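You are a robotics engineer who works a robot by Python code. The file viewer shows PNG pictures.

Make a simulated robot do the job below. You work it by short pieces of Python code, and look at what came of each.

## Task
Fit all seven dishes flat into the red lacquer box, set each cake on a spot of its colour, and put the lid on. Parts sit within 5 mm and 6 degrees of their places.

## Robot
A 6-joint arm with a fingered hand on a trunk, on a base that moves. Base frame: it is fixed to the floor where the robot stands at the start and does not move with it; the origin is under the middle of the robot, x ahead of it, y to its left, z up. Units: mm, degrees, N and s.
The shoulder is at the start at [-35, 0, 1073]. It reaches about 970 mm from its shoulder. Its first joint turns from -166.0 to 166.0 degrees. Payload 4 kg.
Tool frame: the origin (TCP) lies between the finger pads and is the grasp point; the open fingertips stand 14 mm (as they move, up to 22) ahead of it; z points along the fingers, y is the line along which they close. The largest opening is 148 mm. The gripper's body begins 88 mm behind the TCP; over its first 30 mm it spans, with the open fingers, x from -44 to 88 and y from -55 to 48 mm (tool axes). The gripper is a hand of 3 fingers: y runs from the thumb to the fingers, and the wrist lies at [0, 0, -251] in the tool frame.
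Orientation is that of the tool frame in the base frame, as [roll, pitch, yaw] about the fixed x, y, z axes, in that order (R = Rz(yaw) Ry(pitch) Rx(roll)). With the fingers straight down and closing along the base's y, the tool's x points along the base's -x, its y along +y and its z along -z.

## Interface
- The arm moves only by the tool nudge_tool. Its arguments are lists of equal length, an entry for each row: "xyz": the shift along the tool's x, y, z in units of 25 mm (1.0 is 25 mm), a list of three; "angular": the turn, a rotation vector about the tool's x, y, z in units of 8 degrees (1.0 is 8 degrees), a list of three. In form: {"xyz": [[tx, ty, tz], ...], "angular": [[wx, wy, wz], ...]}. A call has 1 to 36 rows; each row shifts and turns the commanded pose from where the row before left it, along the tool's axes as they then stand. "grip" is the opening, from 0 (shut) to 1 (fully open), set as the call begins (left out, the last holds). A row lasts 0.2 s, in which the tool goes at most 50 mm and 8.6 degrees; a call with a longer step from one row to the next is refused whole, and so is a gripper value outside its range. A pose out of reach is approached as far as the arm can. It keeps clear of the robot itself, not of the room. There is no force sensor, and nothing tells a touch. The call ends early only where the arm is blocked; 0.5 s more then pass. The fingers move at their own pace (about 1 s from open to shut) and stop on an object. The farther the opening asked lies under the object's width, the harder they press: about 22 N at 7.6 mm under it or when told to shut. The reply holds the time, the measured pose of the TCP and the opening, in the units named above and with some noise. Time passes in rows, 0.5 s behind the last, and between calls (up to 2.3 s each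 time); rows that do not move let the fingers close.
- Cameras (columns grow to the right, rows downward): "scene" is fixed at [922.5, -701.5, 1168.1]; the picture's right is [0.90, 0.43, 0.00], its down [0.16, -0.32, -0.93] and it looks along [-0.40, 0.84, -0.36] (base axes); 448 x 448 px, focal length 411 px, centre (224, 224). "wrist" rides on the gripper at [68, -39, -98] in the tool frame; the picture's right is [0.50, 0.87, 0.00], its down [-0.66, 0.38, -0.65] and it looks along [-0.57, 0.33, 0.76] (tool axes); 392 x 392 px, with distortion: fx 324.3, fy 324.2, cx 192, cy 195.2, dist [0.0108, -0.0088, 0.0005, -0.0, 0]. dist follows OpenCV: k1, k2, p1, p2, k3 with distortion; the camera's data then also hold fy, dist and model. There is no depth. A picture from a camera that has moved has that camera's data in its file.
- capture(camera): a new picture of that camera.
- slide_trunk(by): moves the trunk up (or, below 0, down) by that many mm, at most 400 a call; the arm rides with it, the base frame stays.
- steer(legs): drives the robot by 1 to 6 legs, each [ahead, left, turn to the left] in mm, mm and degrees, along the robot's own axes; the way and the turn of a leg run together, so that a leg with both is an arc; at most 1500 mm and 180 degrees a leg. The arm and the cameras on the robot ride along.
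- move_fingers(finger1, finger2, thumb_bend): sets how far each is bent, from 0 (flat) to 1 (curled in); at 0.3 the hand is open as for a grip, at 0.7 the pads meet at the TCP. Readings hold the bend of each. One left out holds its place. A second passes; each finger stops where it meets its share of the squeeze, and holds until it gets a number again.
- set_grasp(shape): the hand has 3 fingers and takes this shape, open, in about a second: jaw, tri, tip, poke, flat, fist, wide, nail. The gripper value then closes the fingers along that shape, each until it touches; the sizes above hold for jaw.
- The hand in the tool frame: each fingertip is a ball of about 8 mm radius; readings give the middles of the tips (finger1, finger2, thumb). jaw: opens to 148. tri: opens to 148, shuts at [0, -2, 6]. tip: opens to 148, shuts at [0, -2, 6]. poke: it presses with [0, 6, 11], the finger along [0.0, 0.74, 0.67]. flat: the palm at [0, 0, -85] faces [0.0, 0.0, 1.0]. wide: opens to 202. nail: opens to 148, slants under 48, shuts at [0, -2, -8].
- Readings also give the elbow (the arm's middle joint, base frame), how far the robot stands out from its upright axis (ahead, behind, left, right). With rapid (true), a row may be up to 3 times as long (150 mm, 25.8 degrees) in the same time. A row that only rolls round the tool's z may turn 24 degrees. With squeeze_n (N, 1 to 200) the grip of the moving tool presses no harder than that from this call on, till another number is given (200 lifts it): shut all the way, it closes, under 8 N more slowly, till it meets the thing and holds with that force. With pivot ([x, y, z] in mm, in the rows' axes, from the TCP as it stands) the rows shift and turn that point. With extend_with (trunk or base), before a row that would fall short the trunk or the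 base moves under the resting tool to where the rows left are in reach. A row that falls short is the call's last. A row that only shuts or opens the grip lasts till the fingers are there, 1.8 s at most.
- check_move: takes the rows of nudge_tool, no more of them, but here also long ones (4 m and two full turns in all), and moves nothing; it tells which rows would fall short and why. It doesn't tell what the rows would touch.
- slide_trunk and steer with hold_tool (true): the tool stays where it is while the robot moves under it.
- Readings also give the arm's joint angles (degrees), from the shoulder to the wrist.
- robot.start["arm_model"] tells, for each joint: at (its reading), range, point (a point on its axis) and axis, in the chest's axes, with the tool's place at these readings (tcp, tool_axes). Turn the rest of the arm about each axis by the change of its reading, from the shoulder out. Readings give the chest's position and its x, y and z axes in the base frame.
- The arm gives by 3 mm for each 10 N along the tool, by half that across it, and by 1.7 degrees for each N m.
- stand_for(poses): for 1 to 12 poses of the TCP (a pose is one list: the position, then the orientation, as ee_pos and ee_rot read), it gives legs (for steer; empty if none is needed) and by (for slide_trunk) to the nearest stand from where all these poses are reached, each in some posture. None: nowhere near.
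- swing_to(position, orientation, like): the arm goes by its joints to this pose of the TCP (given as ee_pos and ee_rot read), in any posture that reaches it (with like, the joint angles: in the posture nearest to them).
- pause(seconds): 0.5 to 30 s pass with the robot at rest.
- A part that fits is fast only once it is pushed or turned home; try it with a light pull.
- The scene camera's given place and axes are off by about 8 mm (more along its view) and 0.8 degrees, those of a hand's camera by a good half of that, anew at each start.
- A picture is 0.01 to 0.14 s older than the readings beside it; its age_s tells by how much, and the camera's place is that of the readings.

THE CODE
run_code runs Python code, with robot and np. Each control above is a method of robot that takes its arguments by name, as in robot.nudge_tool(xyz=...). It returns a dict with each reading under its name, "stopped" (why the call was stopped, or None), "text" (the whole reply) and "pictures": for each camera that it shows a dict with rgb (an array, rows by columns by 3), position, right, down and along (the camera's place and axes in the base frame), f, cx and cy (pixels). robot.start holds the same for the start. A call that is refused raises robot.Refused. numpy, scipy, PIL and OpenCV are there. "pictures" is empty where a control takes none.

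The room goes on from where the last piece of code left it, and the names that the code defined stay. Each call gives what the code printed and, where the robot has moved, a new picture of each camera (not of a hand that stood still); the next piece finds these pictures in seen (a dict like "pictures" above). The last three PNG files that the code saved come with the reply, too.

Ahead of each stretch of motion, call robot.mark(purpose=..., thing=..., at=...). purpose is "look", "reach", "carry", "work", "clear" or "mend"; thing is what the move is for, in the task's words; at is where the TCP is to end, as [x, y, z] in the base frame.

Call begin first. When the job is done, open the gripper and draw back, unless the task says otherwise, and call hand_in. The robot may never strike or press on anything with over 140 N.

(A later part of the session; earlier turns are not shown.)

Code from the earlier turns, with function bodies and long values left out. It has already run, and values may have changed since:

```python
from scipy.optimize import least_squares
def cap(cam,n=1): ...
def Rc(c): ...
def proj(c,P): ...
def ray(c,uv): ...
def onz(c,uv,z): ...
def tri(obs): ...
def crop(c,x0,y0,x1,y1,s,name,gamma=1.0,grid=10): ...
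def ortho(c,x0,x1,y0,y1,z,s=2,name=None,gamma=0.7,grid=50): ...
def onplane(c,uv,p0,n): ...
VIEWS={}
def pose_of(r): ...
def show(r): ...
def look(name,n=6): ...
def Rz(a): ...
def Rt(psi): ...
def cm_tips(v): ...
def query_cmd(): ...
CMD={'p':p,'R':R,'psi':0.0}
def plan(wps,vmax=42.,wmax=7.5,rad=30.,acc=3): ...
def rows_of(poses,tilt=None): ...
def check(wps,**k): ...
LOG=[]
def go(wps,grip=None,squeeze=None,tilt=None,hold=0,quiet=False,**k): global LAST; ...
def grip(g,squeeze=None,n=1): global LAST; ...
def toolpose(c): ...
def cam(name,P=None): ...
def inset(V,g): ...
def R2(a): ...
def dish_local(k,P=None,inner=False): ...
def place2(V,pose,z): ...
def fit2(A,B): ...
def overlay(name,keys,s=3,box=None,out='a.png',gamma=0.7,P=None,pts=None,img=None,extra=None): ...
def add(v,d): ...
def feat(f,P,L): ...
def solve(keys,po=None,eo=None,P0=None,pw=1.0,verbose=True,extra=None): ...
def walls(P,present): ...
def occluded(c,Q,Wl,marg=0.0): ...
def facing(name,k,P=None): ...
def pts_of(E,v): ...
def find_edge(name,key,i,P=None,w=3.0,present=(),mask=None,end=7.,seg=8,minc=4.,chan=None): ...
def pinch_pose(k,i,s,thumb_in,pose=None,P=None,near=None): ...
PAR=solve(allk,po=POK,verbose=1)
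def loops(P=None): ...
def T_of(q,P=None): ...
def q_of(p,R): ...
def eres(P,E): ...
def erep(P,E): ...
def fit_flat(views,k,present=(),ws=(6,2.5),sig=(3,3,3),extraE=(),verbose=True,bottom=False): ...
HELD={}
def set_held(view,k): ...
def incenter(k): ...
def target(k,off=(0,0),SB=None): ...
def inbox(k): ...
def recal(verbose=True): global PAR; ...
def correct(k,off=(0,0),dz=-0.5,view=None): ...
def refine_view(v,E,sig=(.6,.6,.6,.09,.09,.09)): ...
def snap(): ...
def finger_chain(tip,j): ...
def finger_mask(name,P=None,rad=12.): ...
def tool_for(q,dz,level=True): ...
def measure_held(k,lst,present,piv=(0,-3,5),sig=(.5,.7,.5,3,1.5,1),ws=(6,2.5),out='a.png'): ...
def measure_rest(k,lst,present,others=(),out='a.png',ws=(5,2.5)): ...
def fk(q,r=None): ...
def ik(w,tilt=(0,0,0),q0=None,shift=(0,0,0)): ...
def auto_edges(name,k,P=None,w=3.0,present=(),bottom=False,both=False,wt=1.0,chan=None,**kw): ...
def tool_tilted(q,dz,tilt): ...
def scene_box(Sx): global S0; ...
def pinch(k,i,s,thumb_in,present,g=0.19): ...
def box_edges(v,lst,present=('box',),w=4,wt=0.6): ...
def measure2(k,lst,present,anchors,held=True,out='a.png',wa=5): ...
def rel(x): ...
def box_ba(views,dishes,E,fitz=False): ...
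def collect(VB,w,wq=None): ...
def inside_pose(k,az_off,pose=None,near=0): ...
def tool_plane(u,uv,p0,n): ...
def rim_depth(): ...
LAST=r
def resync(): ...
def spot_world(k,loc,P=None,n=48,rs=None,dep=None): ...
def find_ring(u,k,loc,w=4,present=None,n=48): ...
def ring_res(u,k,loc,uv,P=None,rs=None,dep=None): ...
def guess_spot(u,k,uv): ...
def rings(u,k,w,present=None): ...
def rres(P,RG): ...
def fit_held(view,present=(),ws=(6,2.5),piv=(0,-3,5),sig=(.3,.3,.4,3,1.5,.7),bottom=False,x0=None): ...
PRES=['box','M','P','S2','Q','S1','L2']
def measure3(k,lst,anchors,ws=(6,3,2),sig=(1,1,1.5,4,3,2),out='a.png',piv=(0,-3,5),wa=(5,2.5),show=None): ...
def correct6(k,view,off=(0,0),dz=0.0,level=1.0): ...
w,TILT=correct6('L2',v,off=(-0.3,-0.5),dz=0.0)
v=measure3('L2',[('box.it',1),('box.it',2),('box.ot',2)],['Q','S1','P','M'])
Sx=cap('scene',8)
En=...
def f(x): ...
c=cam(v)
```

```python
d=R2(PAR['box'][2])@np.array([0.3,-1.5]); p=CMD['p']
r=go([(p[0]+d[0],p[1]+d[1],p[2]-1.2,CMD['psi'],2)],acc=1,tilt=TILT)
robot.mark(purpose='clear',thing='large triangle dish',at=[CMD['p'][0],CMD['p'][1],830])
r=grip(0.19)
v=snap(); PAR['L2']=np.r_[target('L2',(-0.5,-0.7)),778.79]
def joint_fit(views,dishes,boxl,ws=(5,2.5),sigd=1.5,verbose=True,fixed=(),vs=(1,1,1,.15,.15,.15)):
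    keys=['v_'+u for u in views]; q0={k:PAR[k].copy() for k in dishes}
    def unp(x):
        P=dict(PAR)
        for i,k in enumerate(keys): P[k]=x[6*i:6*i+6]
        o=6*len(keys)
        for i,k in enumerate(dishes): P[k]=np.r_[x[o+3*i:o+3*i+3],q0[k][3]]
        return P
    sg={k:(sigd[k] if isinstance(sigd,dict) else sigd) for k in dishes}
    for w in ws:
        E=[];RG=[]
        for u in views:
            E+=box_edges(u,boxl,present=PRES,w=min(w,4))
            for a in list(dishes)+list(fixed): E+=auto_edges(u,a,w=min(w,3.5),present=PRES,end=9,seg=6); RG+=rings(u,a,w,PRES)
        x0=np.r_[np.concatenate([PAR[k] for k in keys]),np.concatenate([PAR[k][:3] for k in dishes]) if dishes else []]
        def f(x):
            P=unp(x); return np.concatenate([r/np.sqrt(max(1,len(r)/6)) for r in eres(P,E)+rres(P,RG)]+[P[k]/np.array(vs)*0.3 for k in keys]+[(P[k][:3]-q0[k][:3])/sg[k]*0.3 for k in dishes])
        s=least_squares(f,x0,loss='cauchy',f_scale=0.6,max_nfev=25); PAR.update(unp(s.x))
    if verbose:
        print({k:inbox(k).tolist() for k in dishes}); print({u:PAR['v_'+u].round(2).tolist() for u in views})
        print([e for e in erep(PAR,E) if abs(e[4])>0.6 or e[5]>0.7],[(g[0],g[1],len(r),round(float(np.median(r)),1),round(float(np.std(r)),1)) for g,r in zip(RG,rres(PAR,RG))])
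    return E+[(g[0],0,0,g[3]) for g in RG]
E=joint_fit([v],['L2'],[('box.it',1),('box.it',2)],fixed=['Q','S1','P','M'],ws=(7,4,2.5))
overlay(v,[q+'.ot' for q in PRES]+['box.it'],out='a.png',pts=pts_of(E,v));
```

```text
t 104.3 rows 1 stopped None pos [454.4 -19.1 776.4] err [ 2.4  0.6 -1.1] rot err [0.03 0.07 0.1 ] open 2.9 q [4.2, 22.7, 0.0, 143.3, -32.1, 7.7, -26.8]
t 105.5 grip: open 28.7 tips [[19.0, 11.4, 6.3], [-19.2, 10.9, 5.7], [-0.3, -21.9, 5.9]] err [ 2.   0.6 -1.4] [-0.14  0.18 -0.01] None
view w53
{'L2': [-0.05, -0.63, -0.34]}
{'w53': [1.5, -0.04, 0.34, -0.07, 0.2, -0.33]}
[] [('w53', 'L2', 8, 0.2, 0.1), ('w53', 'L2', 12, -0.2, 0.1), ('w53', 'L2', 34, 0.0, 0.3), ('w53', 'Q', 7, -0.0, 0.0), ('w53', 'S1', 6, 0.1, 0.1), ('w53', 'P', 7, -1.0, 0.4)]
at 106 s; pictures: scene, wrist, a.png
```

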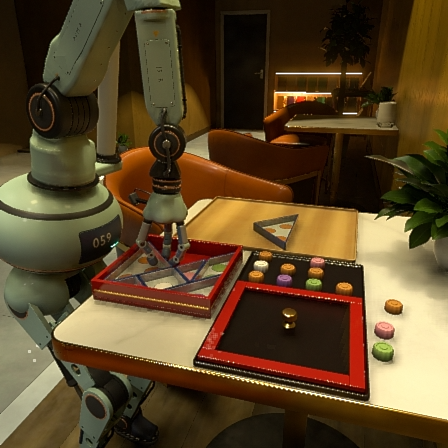

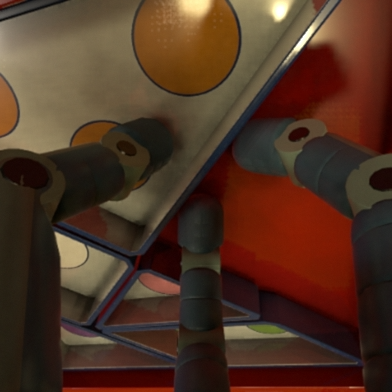

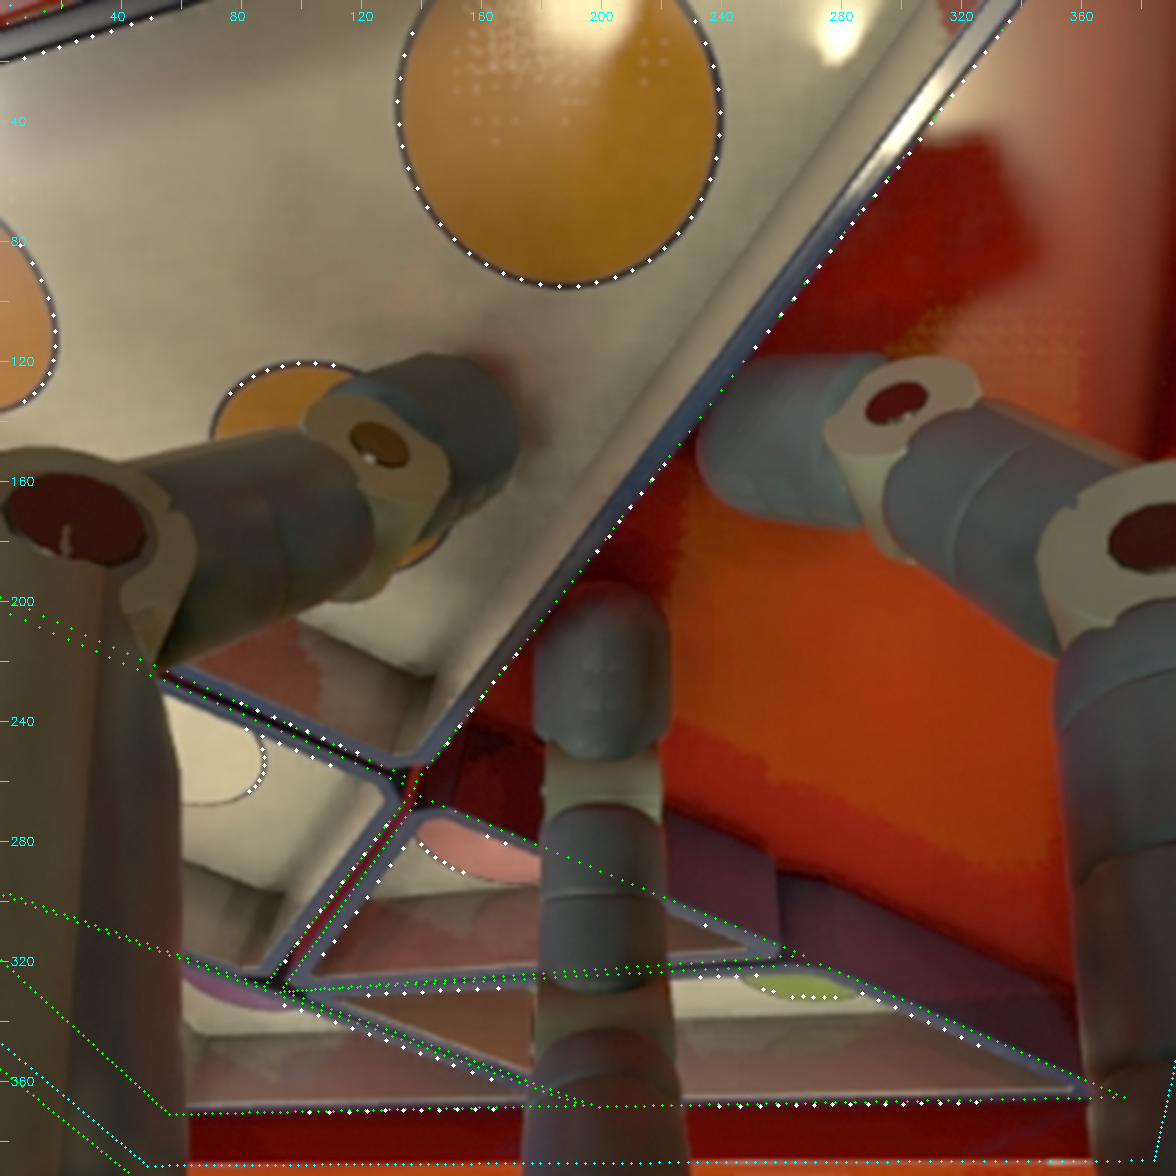

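```python
import inspect
from PIL import Image
c=cap('scene',2)
print(c.keys())
Image.fromarray(np.clip(c['rgb'],0,255).astype(np.uint8)).resize((1344,1344),Image.LANCZOS).save('a.png')
c=cap('wrist',2)
Image.fromarray(np.clip(c['rgb'],0,255).astype(np.uint8)).resize((1176,1176),Image.LANCZOS).save('b.png')
import dis
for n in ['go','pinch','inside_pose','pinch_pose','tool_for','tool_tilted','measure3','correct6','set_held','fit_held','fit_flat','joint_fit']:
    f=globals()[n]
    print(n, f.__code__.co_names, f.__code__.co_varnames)
```

```text
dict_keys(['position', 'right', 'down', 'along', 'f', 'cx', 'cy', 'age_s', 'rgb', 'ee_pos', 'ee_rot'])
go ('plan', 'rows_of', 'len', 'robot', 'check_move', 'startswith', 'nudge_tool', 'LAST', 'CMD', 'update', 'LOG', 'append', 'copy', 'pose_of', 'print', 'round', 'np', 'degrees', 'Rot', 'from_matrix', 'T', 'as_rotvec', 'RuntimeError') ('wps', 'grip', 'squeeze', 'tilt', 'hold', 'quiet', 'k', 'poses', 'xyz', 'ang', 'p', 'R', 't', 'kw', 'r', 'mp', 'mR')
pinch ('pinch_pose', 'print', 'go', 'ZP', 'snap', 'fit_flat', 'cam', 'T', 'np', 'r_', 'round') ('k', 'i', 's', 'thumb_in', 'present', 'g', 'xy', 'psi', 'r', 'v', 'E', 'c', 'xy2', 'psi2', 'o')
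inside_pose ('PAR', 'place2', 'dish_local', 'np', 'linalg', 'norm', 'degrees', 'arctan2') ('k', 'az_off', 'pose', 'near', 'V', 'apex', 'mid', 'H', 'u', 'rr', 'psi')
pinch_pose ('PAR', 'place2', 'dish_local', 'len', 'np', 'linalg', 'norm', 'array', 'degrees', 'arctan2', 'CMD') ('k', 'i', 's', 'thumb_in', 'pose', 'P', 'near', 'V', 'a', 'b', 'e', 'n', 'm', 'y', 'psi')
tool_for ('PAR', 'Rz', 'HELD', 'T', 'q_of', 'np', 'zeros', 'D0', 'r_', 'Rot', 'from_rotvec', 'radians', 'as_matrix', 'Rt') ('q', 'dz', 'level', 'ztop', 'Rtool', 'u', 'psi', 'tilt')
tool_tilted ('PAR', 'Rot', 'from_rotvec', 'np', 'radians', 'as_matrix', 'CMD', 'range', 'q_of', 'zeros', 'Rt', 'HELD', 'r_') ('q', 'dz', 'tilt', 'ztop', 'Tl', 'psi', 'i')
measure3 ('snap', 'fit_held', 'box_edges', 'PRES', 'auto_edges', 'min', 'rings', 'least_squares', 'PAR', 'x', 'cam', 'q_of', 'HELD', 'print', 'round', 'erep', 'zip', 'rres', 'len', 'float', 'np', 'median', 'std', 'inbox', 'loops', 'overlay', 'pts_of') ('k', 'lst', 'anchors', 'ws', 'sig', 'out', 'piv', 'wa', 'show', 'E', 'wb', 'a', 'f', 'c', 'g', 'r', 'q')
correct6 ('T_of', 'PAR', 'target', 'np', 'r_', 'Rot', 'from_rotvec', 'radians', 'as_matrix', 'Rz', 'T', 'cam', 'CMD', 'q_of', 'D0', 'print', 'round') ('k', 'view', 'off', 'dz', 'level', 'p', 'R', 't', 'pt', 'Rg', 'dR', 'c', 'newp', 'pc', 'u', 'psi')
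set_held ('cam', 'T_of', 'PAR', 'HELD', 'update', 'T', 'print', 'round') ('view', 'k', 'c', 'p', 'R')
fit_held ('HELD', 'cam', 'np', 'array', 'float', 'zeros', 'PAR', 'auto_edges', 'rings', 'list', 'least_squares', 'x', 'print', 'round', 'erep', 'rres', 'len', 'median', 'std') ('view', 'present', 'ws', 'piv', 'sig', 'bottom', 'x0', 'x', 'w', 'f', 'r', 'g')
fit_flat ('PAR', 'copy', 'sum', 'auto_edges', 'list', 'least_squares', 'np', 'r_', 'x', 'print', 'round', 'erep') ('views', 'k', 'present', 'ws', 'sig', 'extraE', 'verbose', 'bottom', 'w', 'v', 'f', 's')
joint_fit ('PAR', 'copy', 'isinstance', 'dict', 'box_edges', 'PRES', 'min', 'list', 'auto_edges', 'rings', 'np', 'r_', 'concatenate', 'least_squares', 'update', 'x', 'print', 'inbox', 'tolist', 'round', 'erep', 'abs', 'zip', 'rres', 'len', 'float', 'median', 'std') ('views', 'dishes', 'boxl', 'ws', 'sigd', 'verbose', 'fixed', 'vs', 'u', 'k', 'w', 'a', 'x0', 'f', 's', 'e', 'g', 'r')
at 106 s; pictures: a.png, b.png
```

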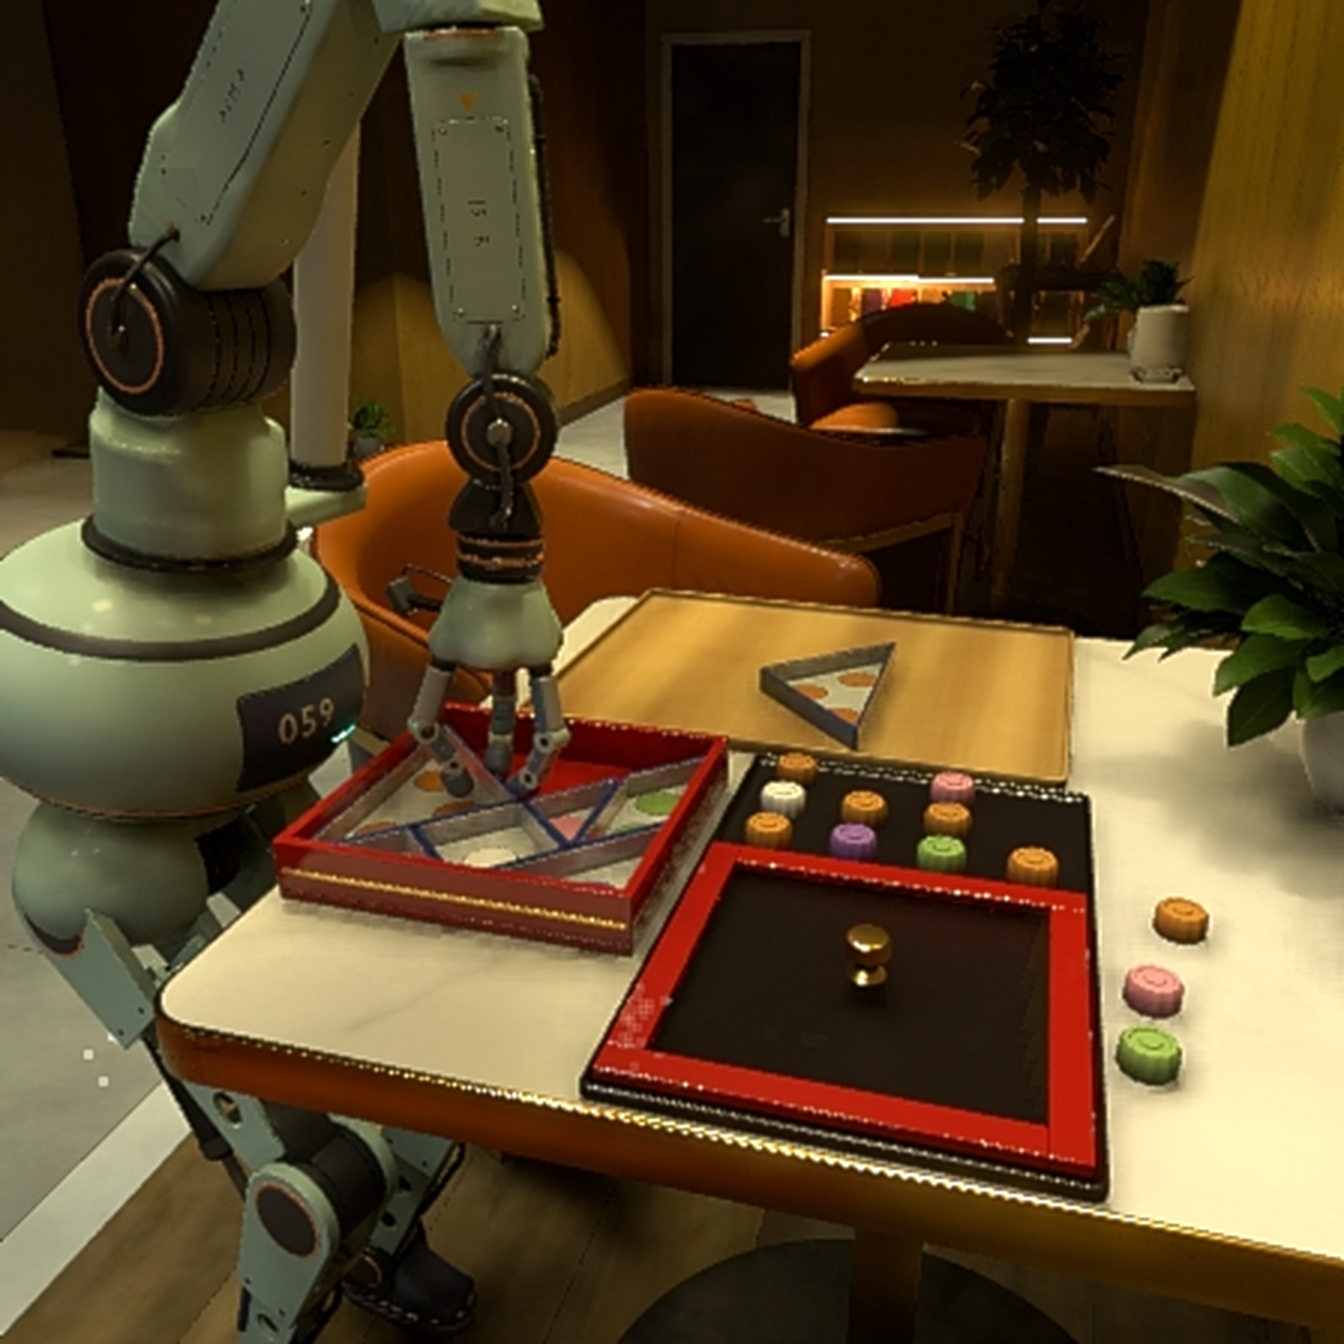

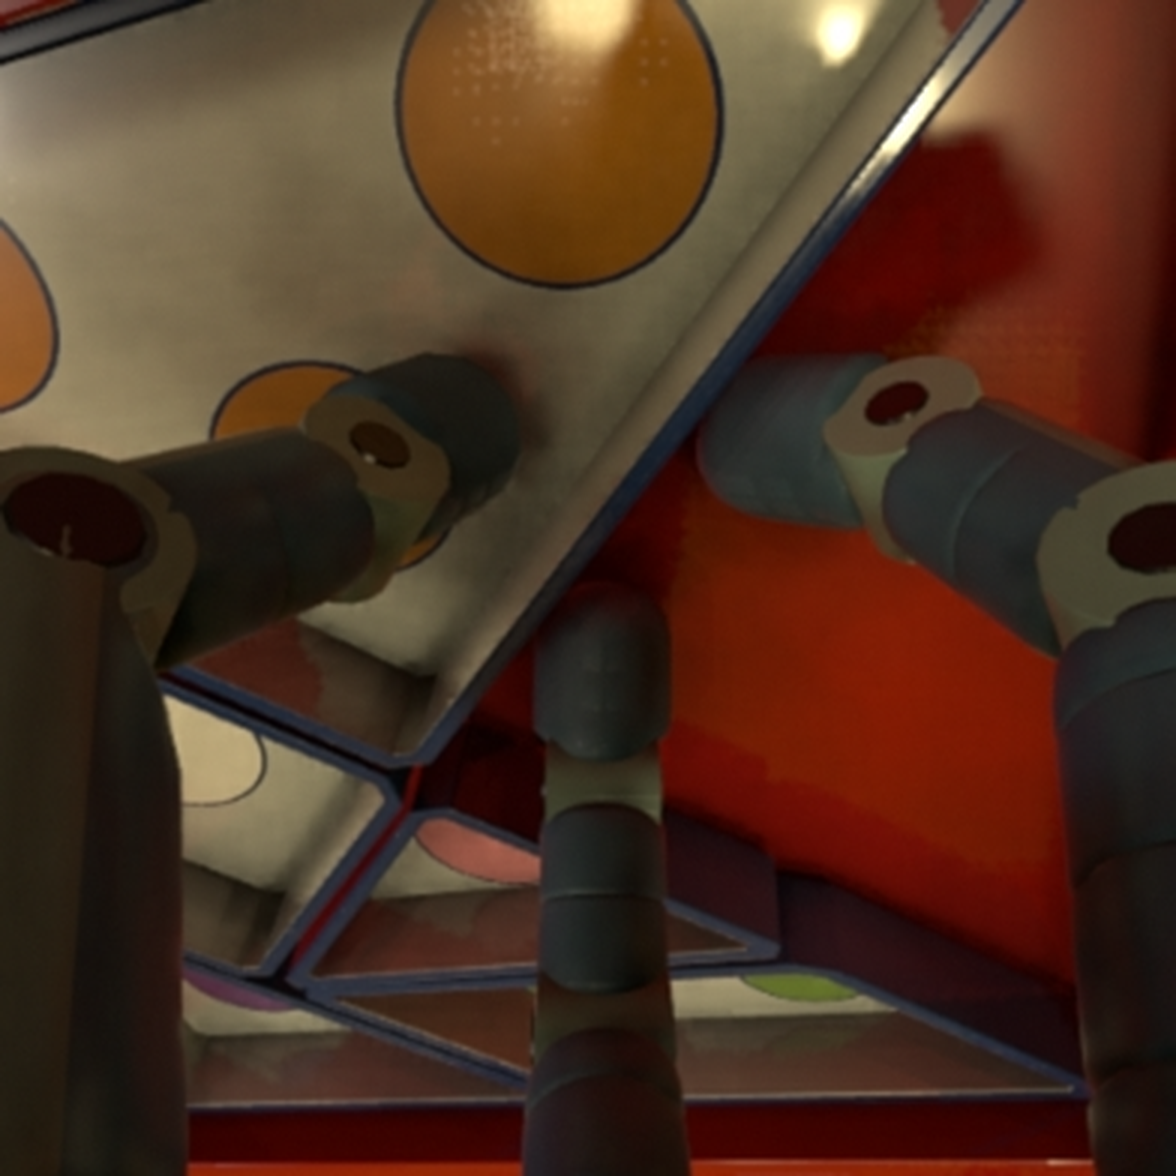

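```python
print(list(VIEWS.keys()))
print(type(VIEWS['w53']), VIEWS['w53'].keys() if isinstance(VIEWS['w53'],dict) else None)
names=[k for k in VIEWS if k.startswith('w')]
from PIL import ImageDraw
def sheet(names,out,s=196,cols=8):
    rows=(len(names)+cols-1)//cols
    im=Image.new('RGB',(cols*s,rows*s))
    d=ImageDraw.Draw(im)
    for i,n in enumerate(names):
        a=np.clip(255*(np.asarray(VIEWS[n]['rgb'],float)/255)**0.7,0,255).astype(np.uint8)
        im.paste(Image.fromarray(a).resize((s,s),Image.LANCZOS),((i%cols)*s,(i//cols)*s))
        d.text(((i%cols)*s+3,(i//cols)*s+3),n,fill=(255,255,0))
    im.save(out)
sheet(names,'a.png')
print(len(LOG)); 
for l in LOG[-14:]: print(l if not isinstance(l,dict) else {k:(np.round(v,1) if k!='R' else '') for k,v in l.items()})
```

```text
['w0', 'w1', 'w2', 'w3', 'w4', 'w5', 'w6', 'w7', 'w8', 'w9', 'w10', 'w11', 'w12', 'w13', 'w14', 'w15', 'w16', 'w17', 'w18', 'w19', 'w20', 'w21', 'w22', 'w23', 'w24', 'w25', 'w26', 'w27', 'w28', 'w29', 'w30', 'w31', 'w32', 'w33', 'w34', 'w35', 'w36', 'w37', 'w38', 'w39', 'w40', 'w41', 'w42', 'w43', 'w44', 'w45', 'w46', 'w47', 'w48', 'w49', 'w50', 'w51', 'w52', 'w53']
<class 'dict'> dict_keys(['position', 'right', 'down', 'along', 'f', 'cx', 'cy', 'fy', 'dist', 'model', 'age_s', 'rgb', 'ee_pos', 'ee_rot', 'tp', 'tR', 'opening', 'tips'])
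42
(array([507.70774638, -35.70608259, 783.22533805]), array([[-0.6004885 , -0.79577532,  0.07845511],
       [-0.79728723,  0.60334825,  0.01743447],
       [-0.06120967, -0.05208206, -0.99676519]]), [508.6, -35.7, 783.4], [-177.1, 3.7, -127.0])
(array([507.40774638, -35.70608259, 781.22533805]), array([[-0.60602939, -0.79156376,  0.07845511],
       [-0.79305567,  0.60889961,  0.01743447],
       [-0.06157178, -0.05165347, -0.99676519]]), [508.6, -36.7, 782.6], [-177.0, 3.8, -126.9])
(array([507.40774638, -35.70608259, 815.        ]), array([[-0.60784356, -0.79308569,  0.03925932],
       [-0.79345882,  0.60856141,  0.00872429],
       [-0.03081082, -0.02584765, -0.99919097]]), [507.3, -35.3, 816.8], [-178.3, 1.5, -127.6])
(array([707.80544656, 394.47550228, 840.        ]), array([[-0.92567895,  0.37831002,  0.        ],
       [ 0.37831002,  0.92567895,  0.        ],
       [ 0.        ,  0.        , -1.        ]]), [706.7, 395.6, 839.6], [-180.0, 0.1, 158.0])
(array([708.51135289, 395.55381805, 775.8       ]), array([[-0.92674113,  0.37570051,  0.        ],
       [ 0.37570051,  0.92674113,  0.        ],
       [ 0.        ,  0.        , -1.        ]]), [707.4, 394.9, 775.0], [180.0, 0.1, 158.1])
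(array([708.51135289, 395.55381805, 789.8       ]), array([[-0.92674113,  0.37570051,  0.        ],
       [ 0.37570051,  0.92674113,  0.        ],
       [ 0.        ,  0.        , -1.        ]]), [707.0, 394.9, 787.5], [180.0, 0.1, 158.0])
(array([708.51135289, 395.55381805, 779.3       ]), array([[-0.92674113,  0.37570051,  0.        ],
       [ 0.37570051,  0.92674113,  0.        ],
       [ 0.        ,  0.        , -1.        ]]), [707.3, 395.1, 781.8], [179.4, -0.1, 158.2])
(array([708.51135289, 395.55381805, 815.        ]), array([[-0.8660254,  0.5      ,  0.       ],
       [ 0.5      ,  0.8660254,  0.       ],
       [ 0.       ,  0.       , -1.       ]]), [707.5, 395.4, 814.7], [179.8, 0.3, 150.1])
(array([734.72231817, 439.1926384 , 775.3       ]), array([[-0.80143984,  0.5980754 ,  0.        ],
       [ 0.5980754 ,  0.80143984, -0.        ],
       [-0.        , -0.        , -1.        ]]), [735.2, 439.9, 775.2], [-179.7, 0.0, 143.3])
(array([731.72231817, 436.1926384 , 803.3       ]), array([[-0.80143984,  0.5980754 ,  0.        ],
       [ 0.5980754 ,  0.80143984,  0.        ],
       [ 0.        ,  0.        , -1.        ]]), [730.0, 436.8, 802.9], [180.0, 0.0, 143.3])
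(array([456.55561749, -13.26814441, 818.53198205]), array([[-0.81191181,  0.58185378, -0.0473855 ],
       [ 0.58376645,  0.80976896, -0.05908435],
       [ 0.00399286, -0.07563334, -0.9971277 ]]), [456.9, -13.0, 818.4], [-175.8, -0.3, 144.4])
(array([455.31997923, -13.74146972, 781.05633956]), array([[-0.81436165,  0.57888325, -0.04134358],
       [ 0.58020948,  0.81047499, -0.08054342],
       [-0.0131173 , -0.08957941, -0.9958933 ]]), [456.1, -14.4, 780.6], [-175.0, 1.0, 144.4])
(array([451.45976772, -18.26209053, 778.71016753]), array([[-0.81309194,  0.58045891, -0.04414691],
       [ 0.58201838,  0.80906782, -0.08163249],
       [-0.01166646, -0.09206903, -0.99568428]]), [454.4, -18.0, 778.8], [-174.8, 0.7, 144.5])
(array([452.000109  , -19.69318497, 777.51016753]), array([[-0.81309194,  0.58045891, -0.04414691],
       [ 0.58201838,  0.80906782, -0.08163249],
       [-0.01166646, -0.09206903, -0.99568428]]), [454.4, -19.1, 776.4], [-174.7, 0.6, 144.5])
at 106 s; pictures: a.png
```

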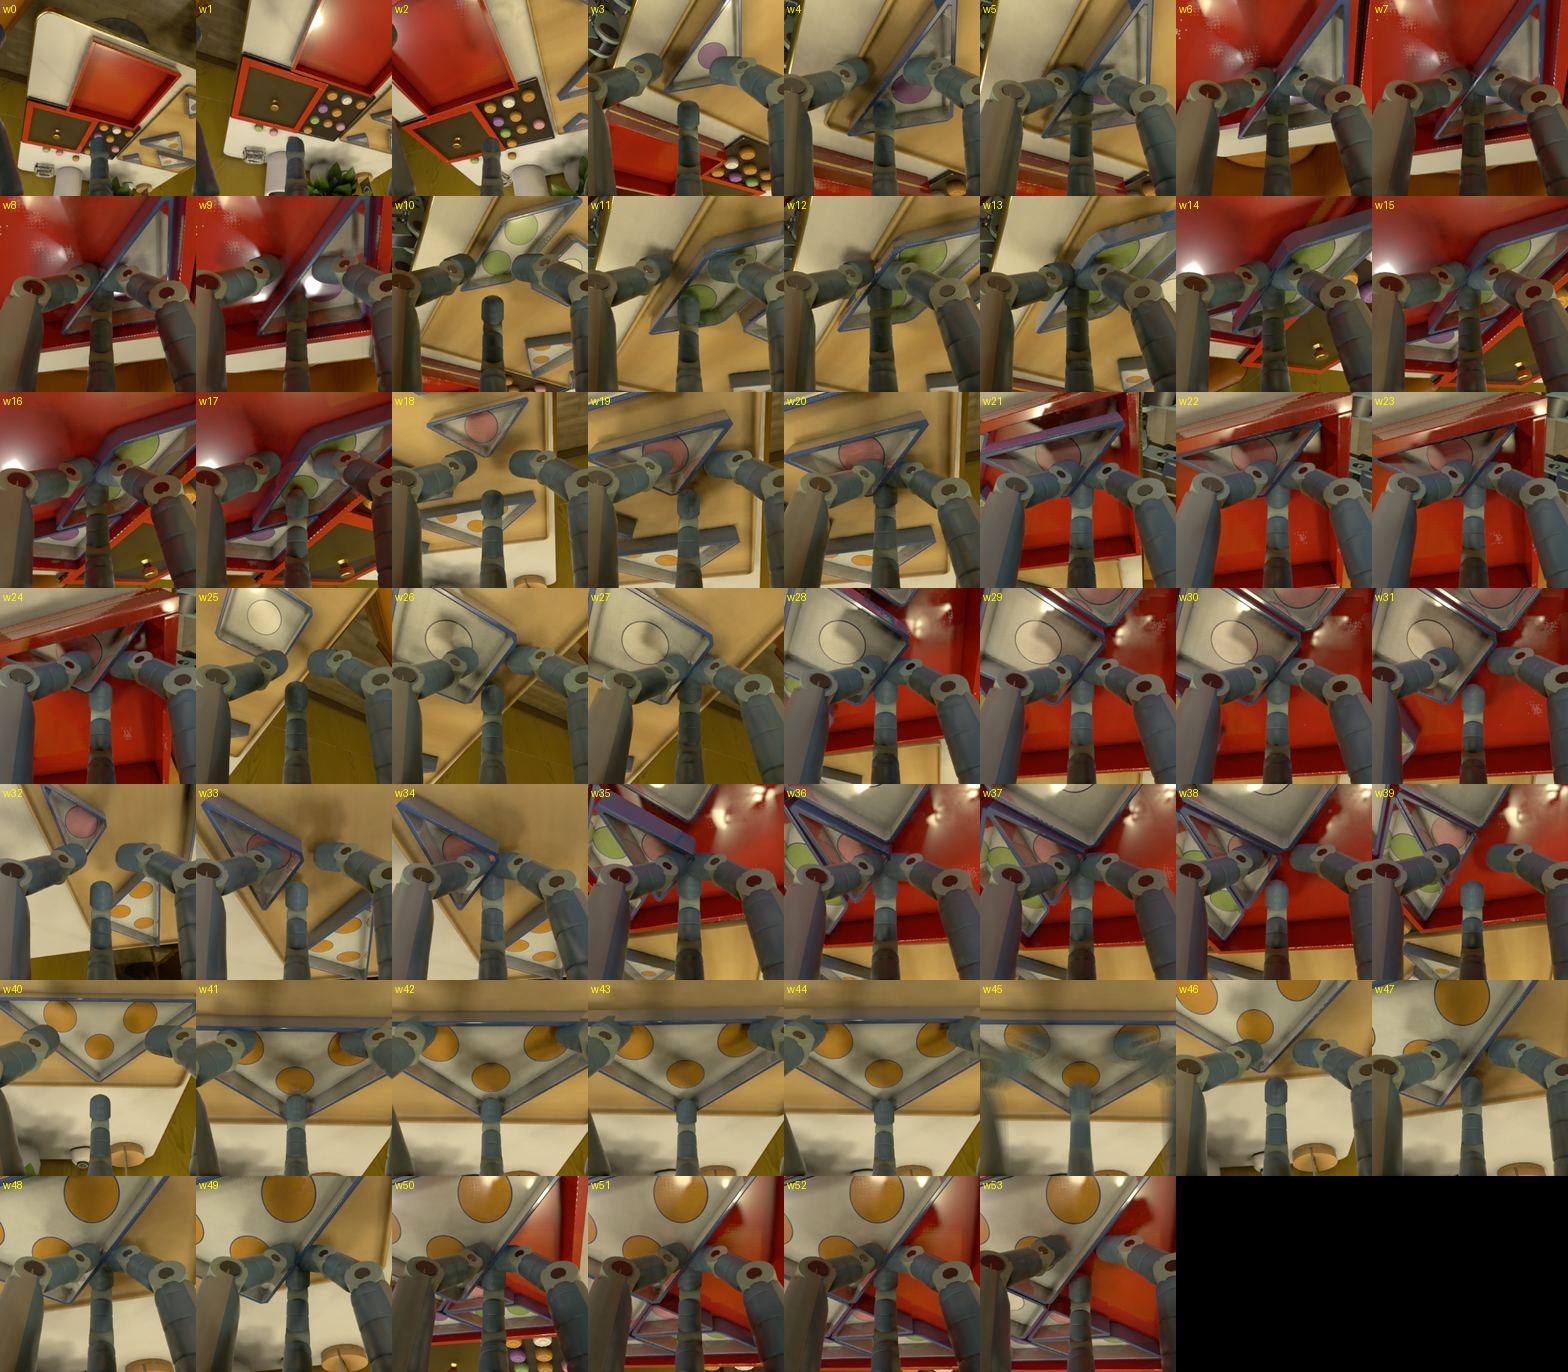

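```python
import copy
H0=copy.deepcopy(HELD); print(HELD)
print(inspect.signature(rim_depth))
for k,v0,vs in [('M','w8',['w6','w7','w8']),('P','w16',['w14','w15','w16']),('Q','w30',['w28','w29','w30']),('L2','w52',['w48','w49','w50','w51','w52'])]:
    P0=copy.deepcopy(PAR[k])
    print('==',k)
    for u in vs:
        import io,contextlib
        with contextlib.redirect_stdout(io.StringIO()):
            set_held(v0,k)
        try:
            fit_held(u,ws=(8,5,2.5),sig=(1,1,2,5,3,1.5))
            print(u,{a:(np.round(b,3).tolist() if not isinstance(b,str) else b) for a,b in HELD.items() if a in('p',)}, 'up',np.round(np.degrees(HELD['R'][:,2][:2]),2) if 'R' in HELD else HELD.keys(), 'rim',rim_depth(), 'open',VIEWS[u]['opening'])
        except Exception as e: print(u,'err',e)
    PAR[k]=P0
HELD.clear(); HELD.update(H0)
```

```text
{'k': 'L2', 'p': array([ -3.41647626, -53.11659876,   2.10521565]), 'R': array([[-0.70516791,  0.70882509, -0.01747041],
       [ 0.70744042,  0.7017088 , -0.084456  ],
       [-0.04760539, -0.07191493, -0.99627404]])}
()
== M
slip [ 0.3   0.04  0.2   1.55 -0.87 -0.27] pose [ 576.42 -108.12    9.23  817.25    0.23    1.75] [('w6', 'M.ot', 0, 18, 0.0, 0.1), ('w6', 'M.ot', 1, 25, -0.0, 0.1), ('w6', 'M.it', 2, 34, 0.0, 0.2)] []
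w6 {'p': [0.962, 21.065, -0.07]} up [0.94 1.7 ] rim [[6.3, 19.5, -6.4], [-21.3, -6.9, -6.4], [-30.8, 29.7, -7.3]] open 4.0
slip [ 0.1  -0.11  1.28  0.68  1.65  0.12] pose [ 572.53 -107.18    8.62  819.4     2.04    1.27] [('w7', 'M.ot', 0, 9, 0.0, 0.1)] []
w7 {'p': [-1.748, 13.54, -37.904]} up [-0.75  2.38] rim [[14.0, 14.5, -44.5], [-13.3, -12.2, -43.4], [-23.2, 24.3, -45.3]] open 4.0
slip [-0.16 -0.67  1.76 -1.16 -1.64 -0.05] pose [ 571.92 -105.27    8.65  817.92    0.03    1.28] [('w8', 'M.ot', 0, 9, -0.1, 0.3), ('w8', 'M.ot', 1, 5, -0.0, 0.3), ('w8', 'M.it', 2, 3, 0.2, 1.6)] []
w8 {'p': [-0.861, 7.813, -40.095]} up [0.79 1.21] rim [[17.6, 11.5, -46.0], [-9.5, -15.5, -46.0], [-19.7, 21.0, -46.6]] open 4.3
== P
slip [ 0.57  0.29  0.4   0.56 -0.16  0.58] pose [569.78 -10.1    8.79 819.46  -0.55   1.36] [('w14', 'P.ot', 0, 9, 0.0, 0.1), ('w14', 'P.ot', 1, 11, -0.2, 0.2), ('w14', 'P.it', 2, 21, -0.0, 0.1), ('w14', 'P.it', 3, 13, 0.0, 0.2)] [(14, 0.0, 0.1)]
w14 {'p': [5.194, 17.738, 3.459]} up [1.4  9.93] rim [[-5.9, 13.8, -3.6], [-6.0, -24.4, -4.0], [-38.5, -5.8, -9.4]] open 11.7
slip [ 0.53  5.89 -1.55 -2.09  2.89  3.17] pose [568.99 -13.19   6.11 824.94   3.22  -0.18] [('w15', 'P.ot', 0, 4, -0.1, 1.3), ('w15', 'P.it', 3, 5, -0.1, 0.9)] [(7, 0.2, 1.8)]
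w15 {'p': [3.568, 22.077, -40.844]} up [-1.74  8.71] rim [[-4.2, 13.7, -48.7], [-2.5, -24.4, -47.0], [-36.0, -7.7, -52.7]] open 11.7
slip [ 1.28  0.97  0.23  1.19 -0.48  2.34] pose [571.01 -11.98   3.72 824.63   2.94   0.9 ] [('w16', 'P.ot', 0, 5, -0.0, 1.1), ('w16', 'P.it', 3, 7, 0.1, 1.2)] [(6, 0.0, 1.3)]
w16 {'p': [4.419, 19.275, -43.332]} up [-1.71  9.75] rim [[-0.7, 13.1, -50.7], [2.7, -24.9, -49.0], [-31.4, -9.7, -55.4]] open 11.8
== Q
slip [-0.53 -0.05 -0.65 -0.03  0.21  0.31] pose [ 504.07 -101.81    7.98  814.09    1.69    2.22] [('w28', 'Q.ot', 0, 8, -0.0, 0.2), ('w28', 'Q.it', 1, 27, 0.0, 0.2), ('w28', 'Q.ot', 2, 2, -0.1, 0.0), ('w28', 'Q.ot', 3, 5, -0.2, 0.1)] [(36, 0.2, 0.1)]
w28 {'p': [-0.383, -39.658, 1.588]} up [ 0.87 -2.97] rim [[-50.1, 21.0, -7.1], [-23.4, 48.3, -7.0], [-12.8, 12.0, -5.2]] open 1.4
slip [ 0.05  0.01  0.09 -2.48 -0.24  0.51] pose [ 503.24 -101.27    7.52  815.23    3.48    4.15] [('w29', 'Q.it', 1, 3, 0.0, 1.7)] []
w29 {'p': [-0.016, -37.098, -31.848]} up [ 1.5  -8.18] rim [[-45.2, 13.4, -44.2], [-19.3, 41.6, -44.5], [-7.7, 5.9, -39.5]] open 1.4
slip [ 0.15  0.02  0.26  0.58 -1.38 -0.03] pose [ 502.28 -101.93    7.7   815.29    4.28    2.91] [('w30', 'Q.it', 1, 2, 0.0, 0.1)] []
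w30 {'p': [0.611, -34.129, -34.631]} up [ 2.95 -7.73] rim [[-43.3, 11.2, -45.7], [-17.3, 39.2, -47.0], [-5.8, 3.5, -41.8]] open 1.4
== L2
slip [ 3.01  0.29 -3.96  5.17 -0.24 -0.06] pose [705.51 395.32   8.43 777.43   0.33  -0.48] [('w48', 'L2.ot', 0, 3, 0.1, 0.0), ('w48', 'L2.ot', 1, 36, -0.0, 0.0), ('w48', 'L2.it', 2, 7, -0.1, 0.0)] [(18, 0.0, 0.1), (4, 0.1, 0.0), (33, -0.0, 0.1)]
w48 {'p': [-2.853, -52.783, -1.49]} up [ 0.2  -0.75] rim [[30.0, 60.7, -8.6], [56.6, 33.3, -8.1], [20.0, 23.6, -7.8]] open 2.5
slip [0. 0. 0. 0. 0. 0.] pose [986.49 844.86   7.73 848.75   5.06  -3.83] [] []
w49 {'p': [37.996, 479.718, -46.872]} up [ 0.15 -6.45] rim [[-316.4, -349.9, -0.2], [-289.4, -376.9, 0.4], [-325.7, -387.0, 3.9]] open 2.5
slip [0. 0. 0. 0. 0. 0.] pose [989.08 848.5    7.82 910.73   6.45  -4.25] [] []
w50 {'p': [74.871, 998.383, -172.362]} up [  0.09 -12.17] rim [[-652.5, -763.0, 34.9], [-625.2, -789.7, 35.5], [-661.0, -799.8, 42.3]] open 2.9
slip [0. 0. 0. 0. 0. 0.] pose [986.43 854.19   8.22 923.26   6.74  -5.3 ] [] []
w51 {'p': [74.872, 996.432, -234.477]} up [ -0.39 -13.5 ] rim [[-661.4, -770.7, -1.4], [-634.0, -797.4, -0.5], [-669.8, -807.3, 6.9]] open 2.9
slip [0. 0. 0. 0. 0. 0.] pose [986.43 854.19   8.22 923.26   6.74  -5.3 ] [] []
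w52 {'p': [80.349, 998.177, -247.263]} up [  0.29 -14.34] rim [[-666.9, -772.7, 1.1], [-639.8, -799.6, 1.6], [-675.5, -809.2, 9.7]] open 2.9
at 106 s; pictures: none, as the robot has not moved
```

```python
for k in ['M','P','S1','Q','S2','L2']: print(k,np.round(PAR[k],2),inbox(k))
P0=copy.deepcopy(PAR['L2'])
HELD.clear(); HELD.update(copy.deepcopy(H0))
for u in ['w52','w51','w50','w49','w48']:
    fit_held(u,ws=(8,5,2.5),sig=(1,1,2,5,3,1.5))
    R=HELD['R']; p=HELD['p']
    # rim plane depth at the pinch point (0,-3.4)
    n=R[:,2]; zr=p[2]-(n[0]*(0-p[0])+n[1]*(-3.4-p[1]))/n[2]
    print(u,'up',np.round(np.degrees(n[:2]),2),'rim z at pinch',round(zr,2),VIEWS[u]['tips'])
PAR['L2']=P0
HELD.clear(); HELD.update(copy.deepcopy(H0))
print(dish_local('L1'), dish_local('L1',inner=True))
print(target('L1'))
```

```text
M [ 583.4  -111.84    9.54  778.79] [-0.11 -0.06  0.16]
P [576.37  -9.57   9.43 778.79] [0.42 0.66 0.06]
S1 [536.03 -45.58  11.08 778.79] [ 0.83 -0.68  1.7 ]
Q [ 508.36 -106.1     9.71  778.77] [ 0.49 -0.61  0.34]
S2 [ 459.09 -151.05    9.85  778.77] [-0.17 -0.1   0.47]
L2 [426.15 -63.68   9.04 778.79] [-0.05 -0.63 -0.34]
slip [ 0.03 -0.02 -0.1  -0.09 -0.01 -0.  ] pose [424.47 -61.87   9.14 783.7   -0.24   1.34] [('w52', 'L2.ot', 1, 36, 0.0, 0.1)] [(19, 0.1, 0.1), (10, 0.0, 0.1), (33, -0.0, 0.1)]
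w52 up [-0.99 -4.93] rim z at pinch -2.27 [[5.2, 4.3, 5.5], [-4.7, 4.4, 5.6], [0.1, -9.1, 5.3]]
slip [ 0.11 -0.14  0.16 -0.25 -0.37  0.05] pose [429.81 -59.1    9.49 781.     0.    -0.21] [('w51', 'L2.ot', 0, 2, 1.2, 1.5), ('w51', 'L2.ot', 1, 36, 0.0, 0.2), ('w51', 'L2.it', 2, 6, -0.1, 0.0)] [(19, 0.2, 0.1), (10, 0.0, 0.1), (33, 0.0, 0.1)]
w51 up [-0.61 -5.18] rim z at pinch -2.12 [[5.2, 4.3, 5.5], [-4.7, 4.4, 5.6], [0.1, -9.1, 5.3]]
slip [-0.12 -0.03  0.16 -0.11 -0.08  0.14] pose [429.18 -57.58   9.13 818.96   1.16   0.32] [('w50', 'L2.ot', 0, 4, 0.1, 0.2), ('w50', 'L2.ot', 1, 35, -0.0, 0.2), ('w50', 'L2.it', 2, 6, -0.0, 0.0)] [(19, 0.0, 0.1), (11, 0.0, 0.0), (33, 0.0, 0.1)]
w50 up [-0.52 -5.29] rim z at pinch -1.96 [[5.2, 4.3, 5.5], [-4.7, 4.4, 5.6], [0.1, -9.1, 5.3]]
slip [ 0.3   0.02 -0.06  0.93 -0.72 -0.03] pose [700.7  392.99   8.4  801.12   3.35  -2.61] [('w49', 'L2.ot', 0, 4, -0.0, 0.1), ('w49', 'L2.ot', 1, 36, -0.0, 0.1), ('w49', 'L2.it', 2, 6, -0.0, 0.0)] [(19, -0.0, 0.1), (10, -0.0, 0.1), (33, 0.0, 0.1)]
w49 up [ 0.2  -4.36] rim z at pinch -2.01 [[5.2, 4.3, 5.5], [-4.7, 4.4, 5.6], [0.1, -9.1, 5.3]]
slip [ 0.08  0.19 -0.14  3.56  0.   -0.02] pose [705.5  395.32   8.44 777.41   0.37  -0.5 ] [('w48', 'L2.ot', 0, 3, 0.1, 0.0), ('w48', 'L2.ot', 1, 36, -0.0, 0.0), ('w48', 'L2.it', 2, 7, -0.1, 0.0)] [(18, 0.0, 0.1), (4, 0.1, 0.0), (33, 0.0, 0.1)]
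w48 up [ 0.19 -0.8 ] rim z at pinch -2.15 [[5.2, 4.3, 5.5], [-4.7, 4.4, 5.6], [0.1, -9.1, 5.3]]
[[-108.04098971   35.84864016]
 [  -0.          -72.19234955]
 [ 108.04098971   35.84864016]] [[-101.07863652   32.96473904]
 [  -0.          -68.11389748]
 [ 101.07863652   32.96473904]]
[486.77081973  21.61811759   9.37520292]
at 106 s; pictures: none, as the robot has not moved
```

```python
xy,psi=pinch_pose('L1',1,0.343,True,near=-217)[:2]
print(xy,psi, ik((xy[0],xy[1],777,psi)))
xy2,psi2=pinch_pose('L1',1,0.343,True,pose=target('L1'),near=-126)[:2]
print(xy2,psi2, ik((xy2[0],xy2[1],792,psi2)))
t2=Rz(-90)@np.array(TILT); print(t2, ik((xy2[0],xy2[1],792,psi2),tilt=t2))
# free room in slot
def poly(k,pose): 
    V=dish_local(k); return place2(V,pose)
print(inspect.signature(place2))
def gaps(off):
    t=target('L1',off[:2]).copy(); t[2]+=off[2]
    V=poly('L1',t)
    out=[]
    # distance of neighbours' near vertices (pulled 3 mm along the edge) to L1's walls
    def sd(a,b,p):
        e=(b-a)/np.linalg.norm(b-a); n=np.array([e[1],-e[0]]); return (p-a)@n
    for k,i,(a,b) in [('L2',None,(V[0],V[1])),('S1',None,(V[1],V[2])),('P',None,(V[1],V[2]))]:
        W=poly(k,PAR[k][:3]); d=sorted(sd(a,b,w) for w in W)[:2]; out.append((k,np.round(d,2).tolist()))
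    B=(V-PAR['box'][:2])@R2(PAR['box'][2])
    out.append(('wall',np.round(PAR['boxd'][2]-B[[0,2],1],2).tolist(),np.round(PAR['boxd'][2]-abs(B[[0,2],0]),2).tolist()))
    return out
for off in [(0,0,0),(0.3,-0.3,0),(0,-0.4,0),(0.4,0,0)]: print(off,gaps(np.array(off,float)))
w=[(452,-19.7,812,-35.6),(xy[0],xy[1],822,psi)]
print(check([(CMD['p'][0],CMD['p'][1],826,CMD['psi']),(xy[0],xy[1],826,psi)]))
```

```text
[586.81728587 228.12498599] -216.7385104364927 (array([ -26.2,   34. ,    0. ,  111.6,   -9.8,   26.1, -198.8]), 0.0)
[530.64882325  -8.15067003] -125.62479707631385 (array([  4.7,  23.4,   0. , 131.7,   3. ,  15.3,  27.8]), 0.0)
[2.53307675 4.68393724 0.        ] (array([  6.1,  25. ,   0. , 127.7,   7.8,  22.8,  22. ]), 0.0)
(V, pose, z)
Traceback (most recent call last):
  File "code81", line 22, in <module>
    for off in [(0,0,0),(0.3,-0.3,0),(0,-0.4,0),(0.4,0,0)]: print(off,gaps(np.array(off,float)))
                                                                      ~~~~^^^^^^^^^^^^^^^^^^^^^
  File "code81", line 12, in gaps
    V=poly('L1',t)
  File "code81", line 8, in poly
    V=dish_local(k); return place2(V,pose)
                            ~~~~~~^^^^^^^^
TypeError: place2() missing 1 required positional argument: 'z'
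at 106 s; pictures: none, as the robot has not moved
```

```python
def poly(k,pose): return place2(dish_local(k),pose,0)[:,:2]
for off in [(0,0,0),(0.3,-0.3,0),(0,-0.4,0),(0.4,0,0)]: print(off,gaps(np.array(off,float)))
W1=[(CMD['p'][0],CMD['p'][1],832,CMD['psi']),(xy[0],xy[1],832,psi),(xy[0],xy[1],815,psi)]
print(check(W1))
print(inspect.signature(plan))
ps=plan(W1)
print(len(ps))
for p in ps: print(np.round(p,1) if not isinstance(p,tuple) else p)
```

```text
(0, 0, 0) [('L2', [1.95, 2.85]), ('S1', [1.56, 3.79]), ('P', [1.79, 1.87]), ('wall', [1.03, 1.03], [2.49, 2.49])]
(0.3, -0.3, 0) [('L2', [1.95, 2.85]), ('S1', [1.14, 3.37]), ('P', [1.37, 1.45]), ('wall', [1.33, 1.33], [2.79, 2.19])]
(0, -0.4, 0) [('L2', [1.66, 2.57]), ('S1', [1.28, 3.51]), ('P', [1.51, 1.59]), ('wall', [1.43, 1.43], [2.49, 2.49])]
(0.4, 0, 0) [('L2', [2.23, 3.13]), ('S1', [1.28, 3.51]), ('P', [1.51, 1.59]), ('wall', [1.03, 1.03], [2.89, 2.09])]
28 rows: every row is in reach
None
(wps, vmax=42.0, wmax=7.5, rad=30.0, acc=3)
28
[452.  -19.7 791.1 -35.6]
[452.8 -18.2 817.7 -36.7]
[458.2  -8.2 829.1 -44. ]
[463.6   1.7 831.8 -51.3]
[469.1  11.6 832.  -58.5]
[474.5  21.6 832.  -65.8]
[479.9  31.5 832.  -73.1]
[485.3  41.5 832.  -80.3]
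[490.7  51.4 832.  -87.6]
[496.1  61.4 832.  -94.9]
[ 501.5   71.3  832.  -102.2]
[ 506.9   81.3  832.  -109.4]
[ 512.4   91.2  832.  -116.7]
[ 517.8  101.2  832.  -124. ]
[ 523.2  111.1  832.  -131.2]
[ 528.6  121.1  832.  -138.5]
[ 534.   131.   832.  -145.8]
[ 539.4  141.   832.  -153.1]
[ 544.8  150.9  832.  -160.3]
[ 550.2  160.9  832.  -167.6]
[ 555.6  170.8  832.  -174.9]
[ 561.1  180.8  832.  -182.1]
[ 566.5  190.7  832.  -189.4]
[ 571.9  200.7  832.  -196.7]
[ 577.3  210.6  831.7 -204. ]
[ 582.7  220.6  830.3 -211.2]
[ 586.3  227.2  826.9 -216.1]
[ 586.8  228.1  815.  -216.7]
at 106 s; pictures: scene, wrist
```

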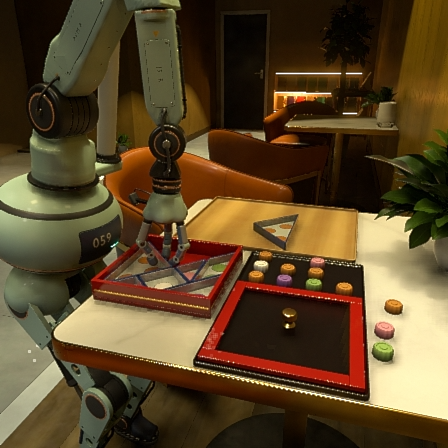

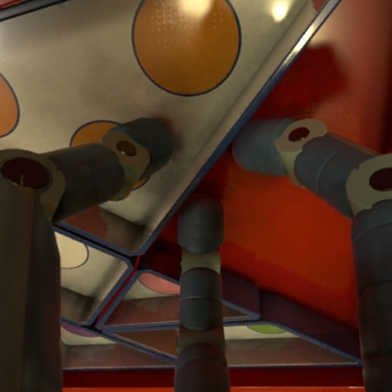

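```python
robot.mark(purpose='reach',thing='last large triangle dish',at=[float(xy[0]),float(xy[1]),777.0])
go(W1)
print(LAST['joint angles'])
v=snap()
E=fit_flat([v],'L1',ws=(10,5,2.5))
print(PAR['L1'])
overlay(v,['L1.ot','L1.it'],out='a.png')
```

```text
t 111.6 rows 28 stopped None pos [588.9 228.7 816.2] err [2.1 0.6 1.2] rot err [-0.16  0.12  0.24] open 28.7 q [-26.5, 29.0, 0.0, 111.8, -8.7, 31.0, 160.0]
[-26.5, 29.0, 0.0, 111.8, -8.7, 31.0, 160.0]
view w54
L1 [618.   272.17 -82.24] moved [ 0.57  0.75 -0.51] [('w54', 'L1.ot', 1, 22, -0.0, 0.1)]
[618.00105863 272.16569288 -82.24362327]
at 112 s; pictures: scene, wrist, a.png
```

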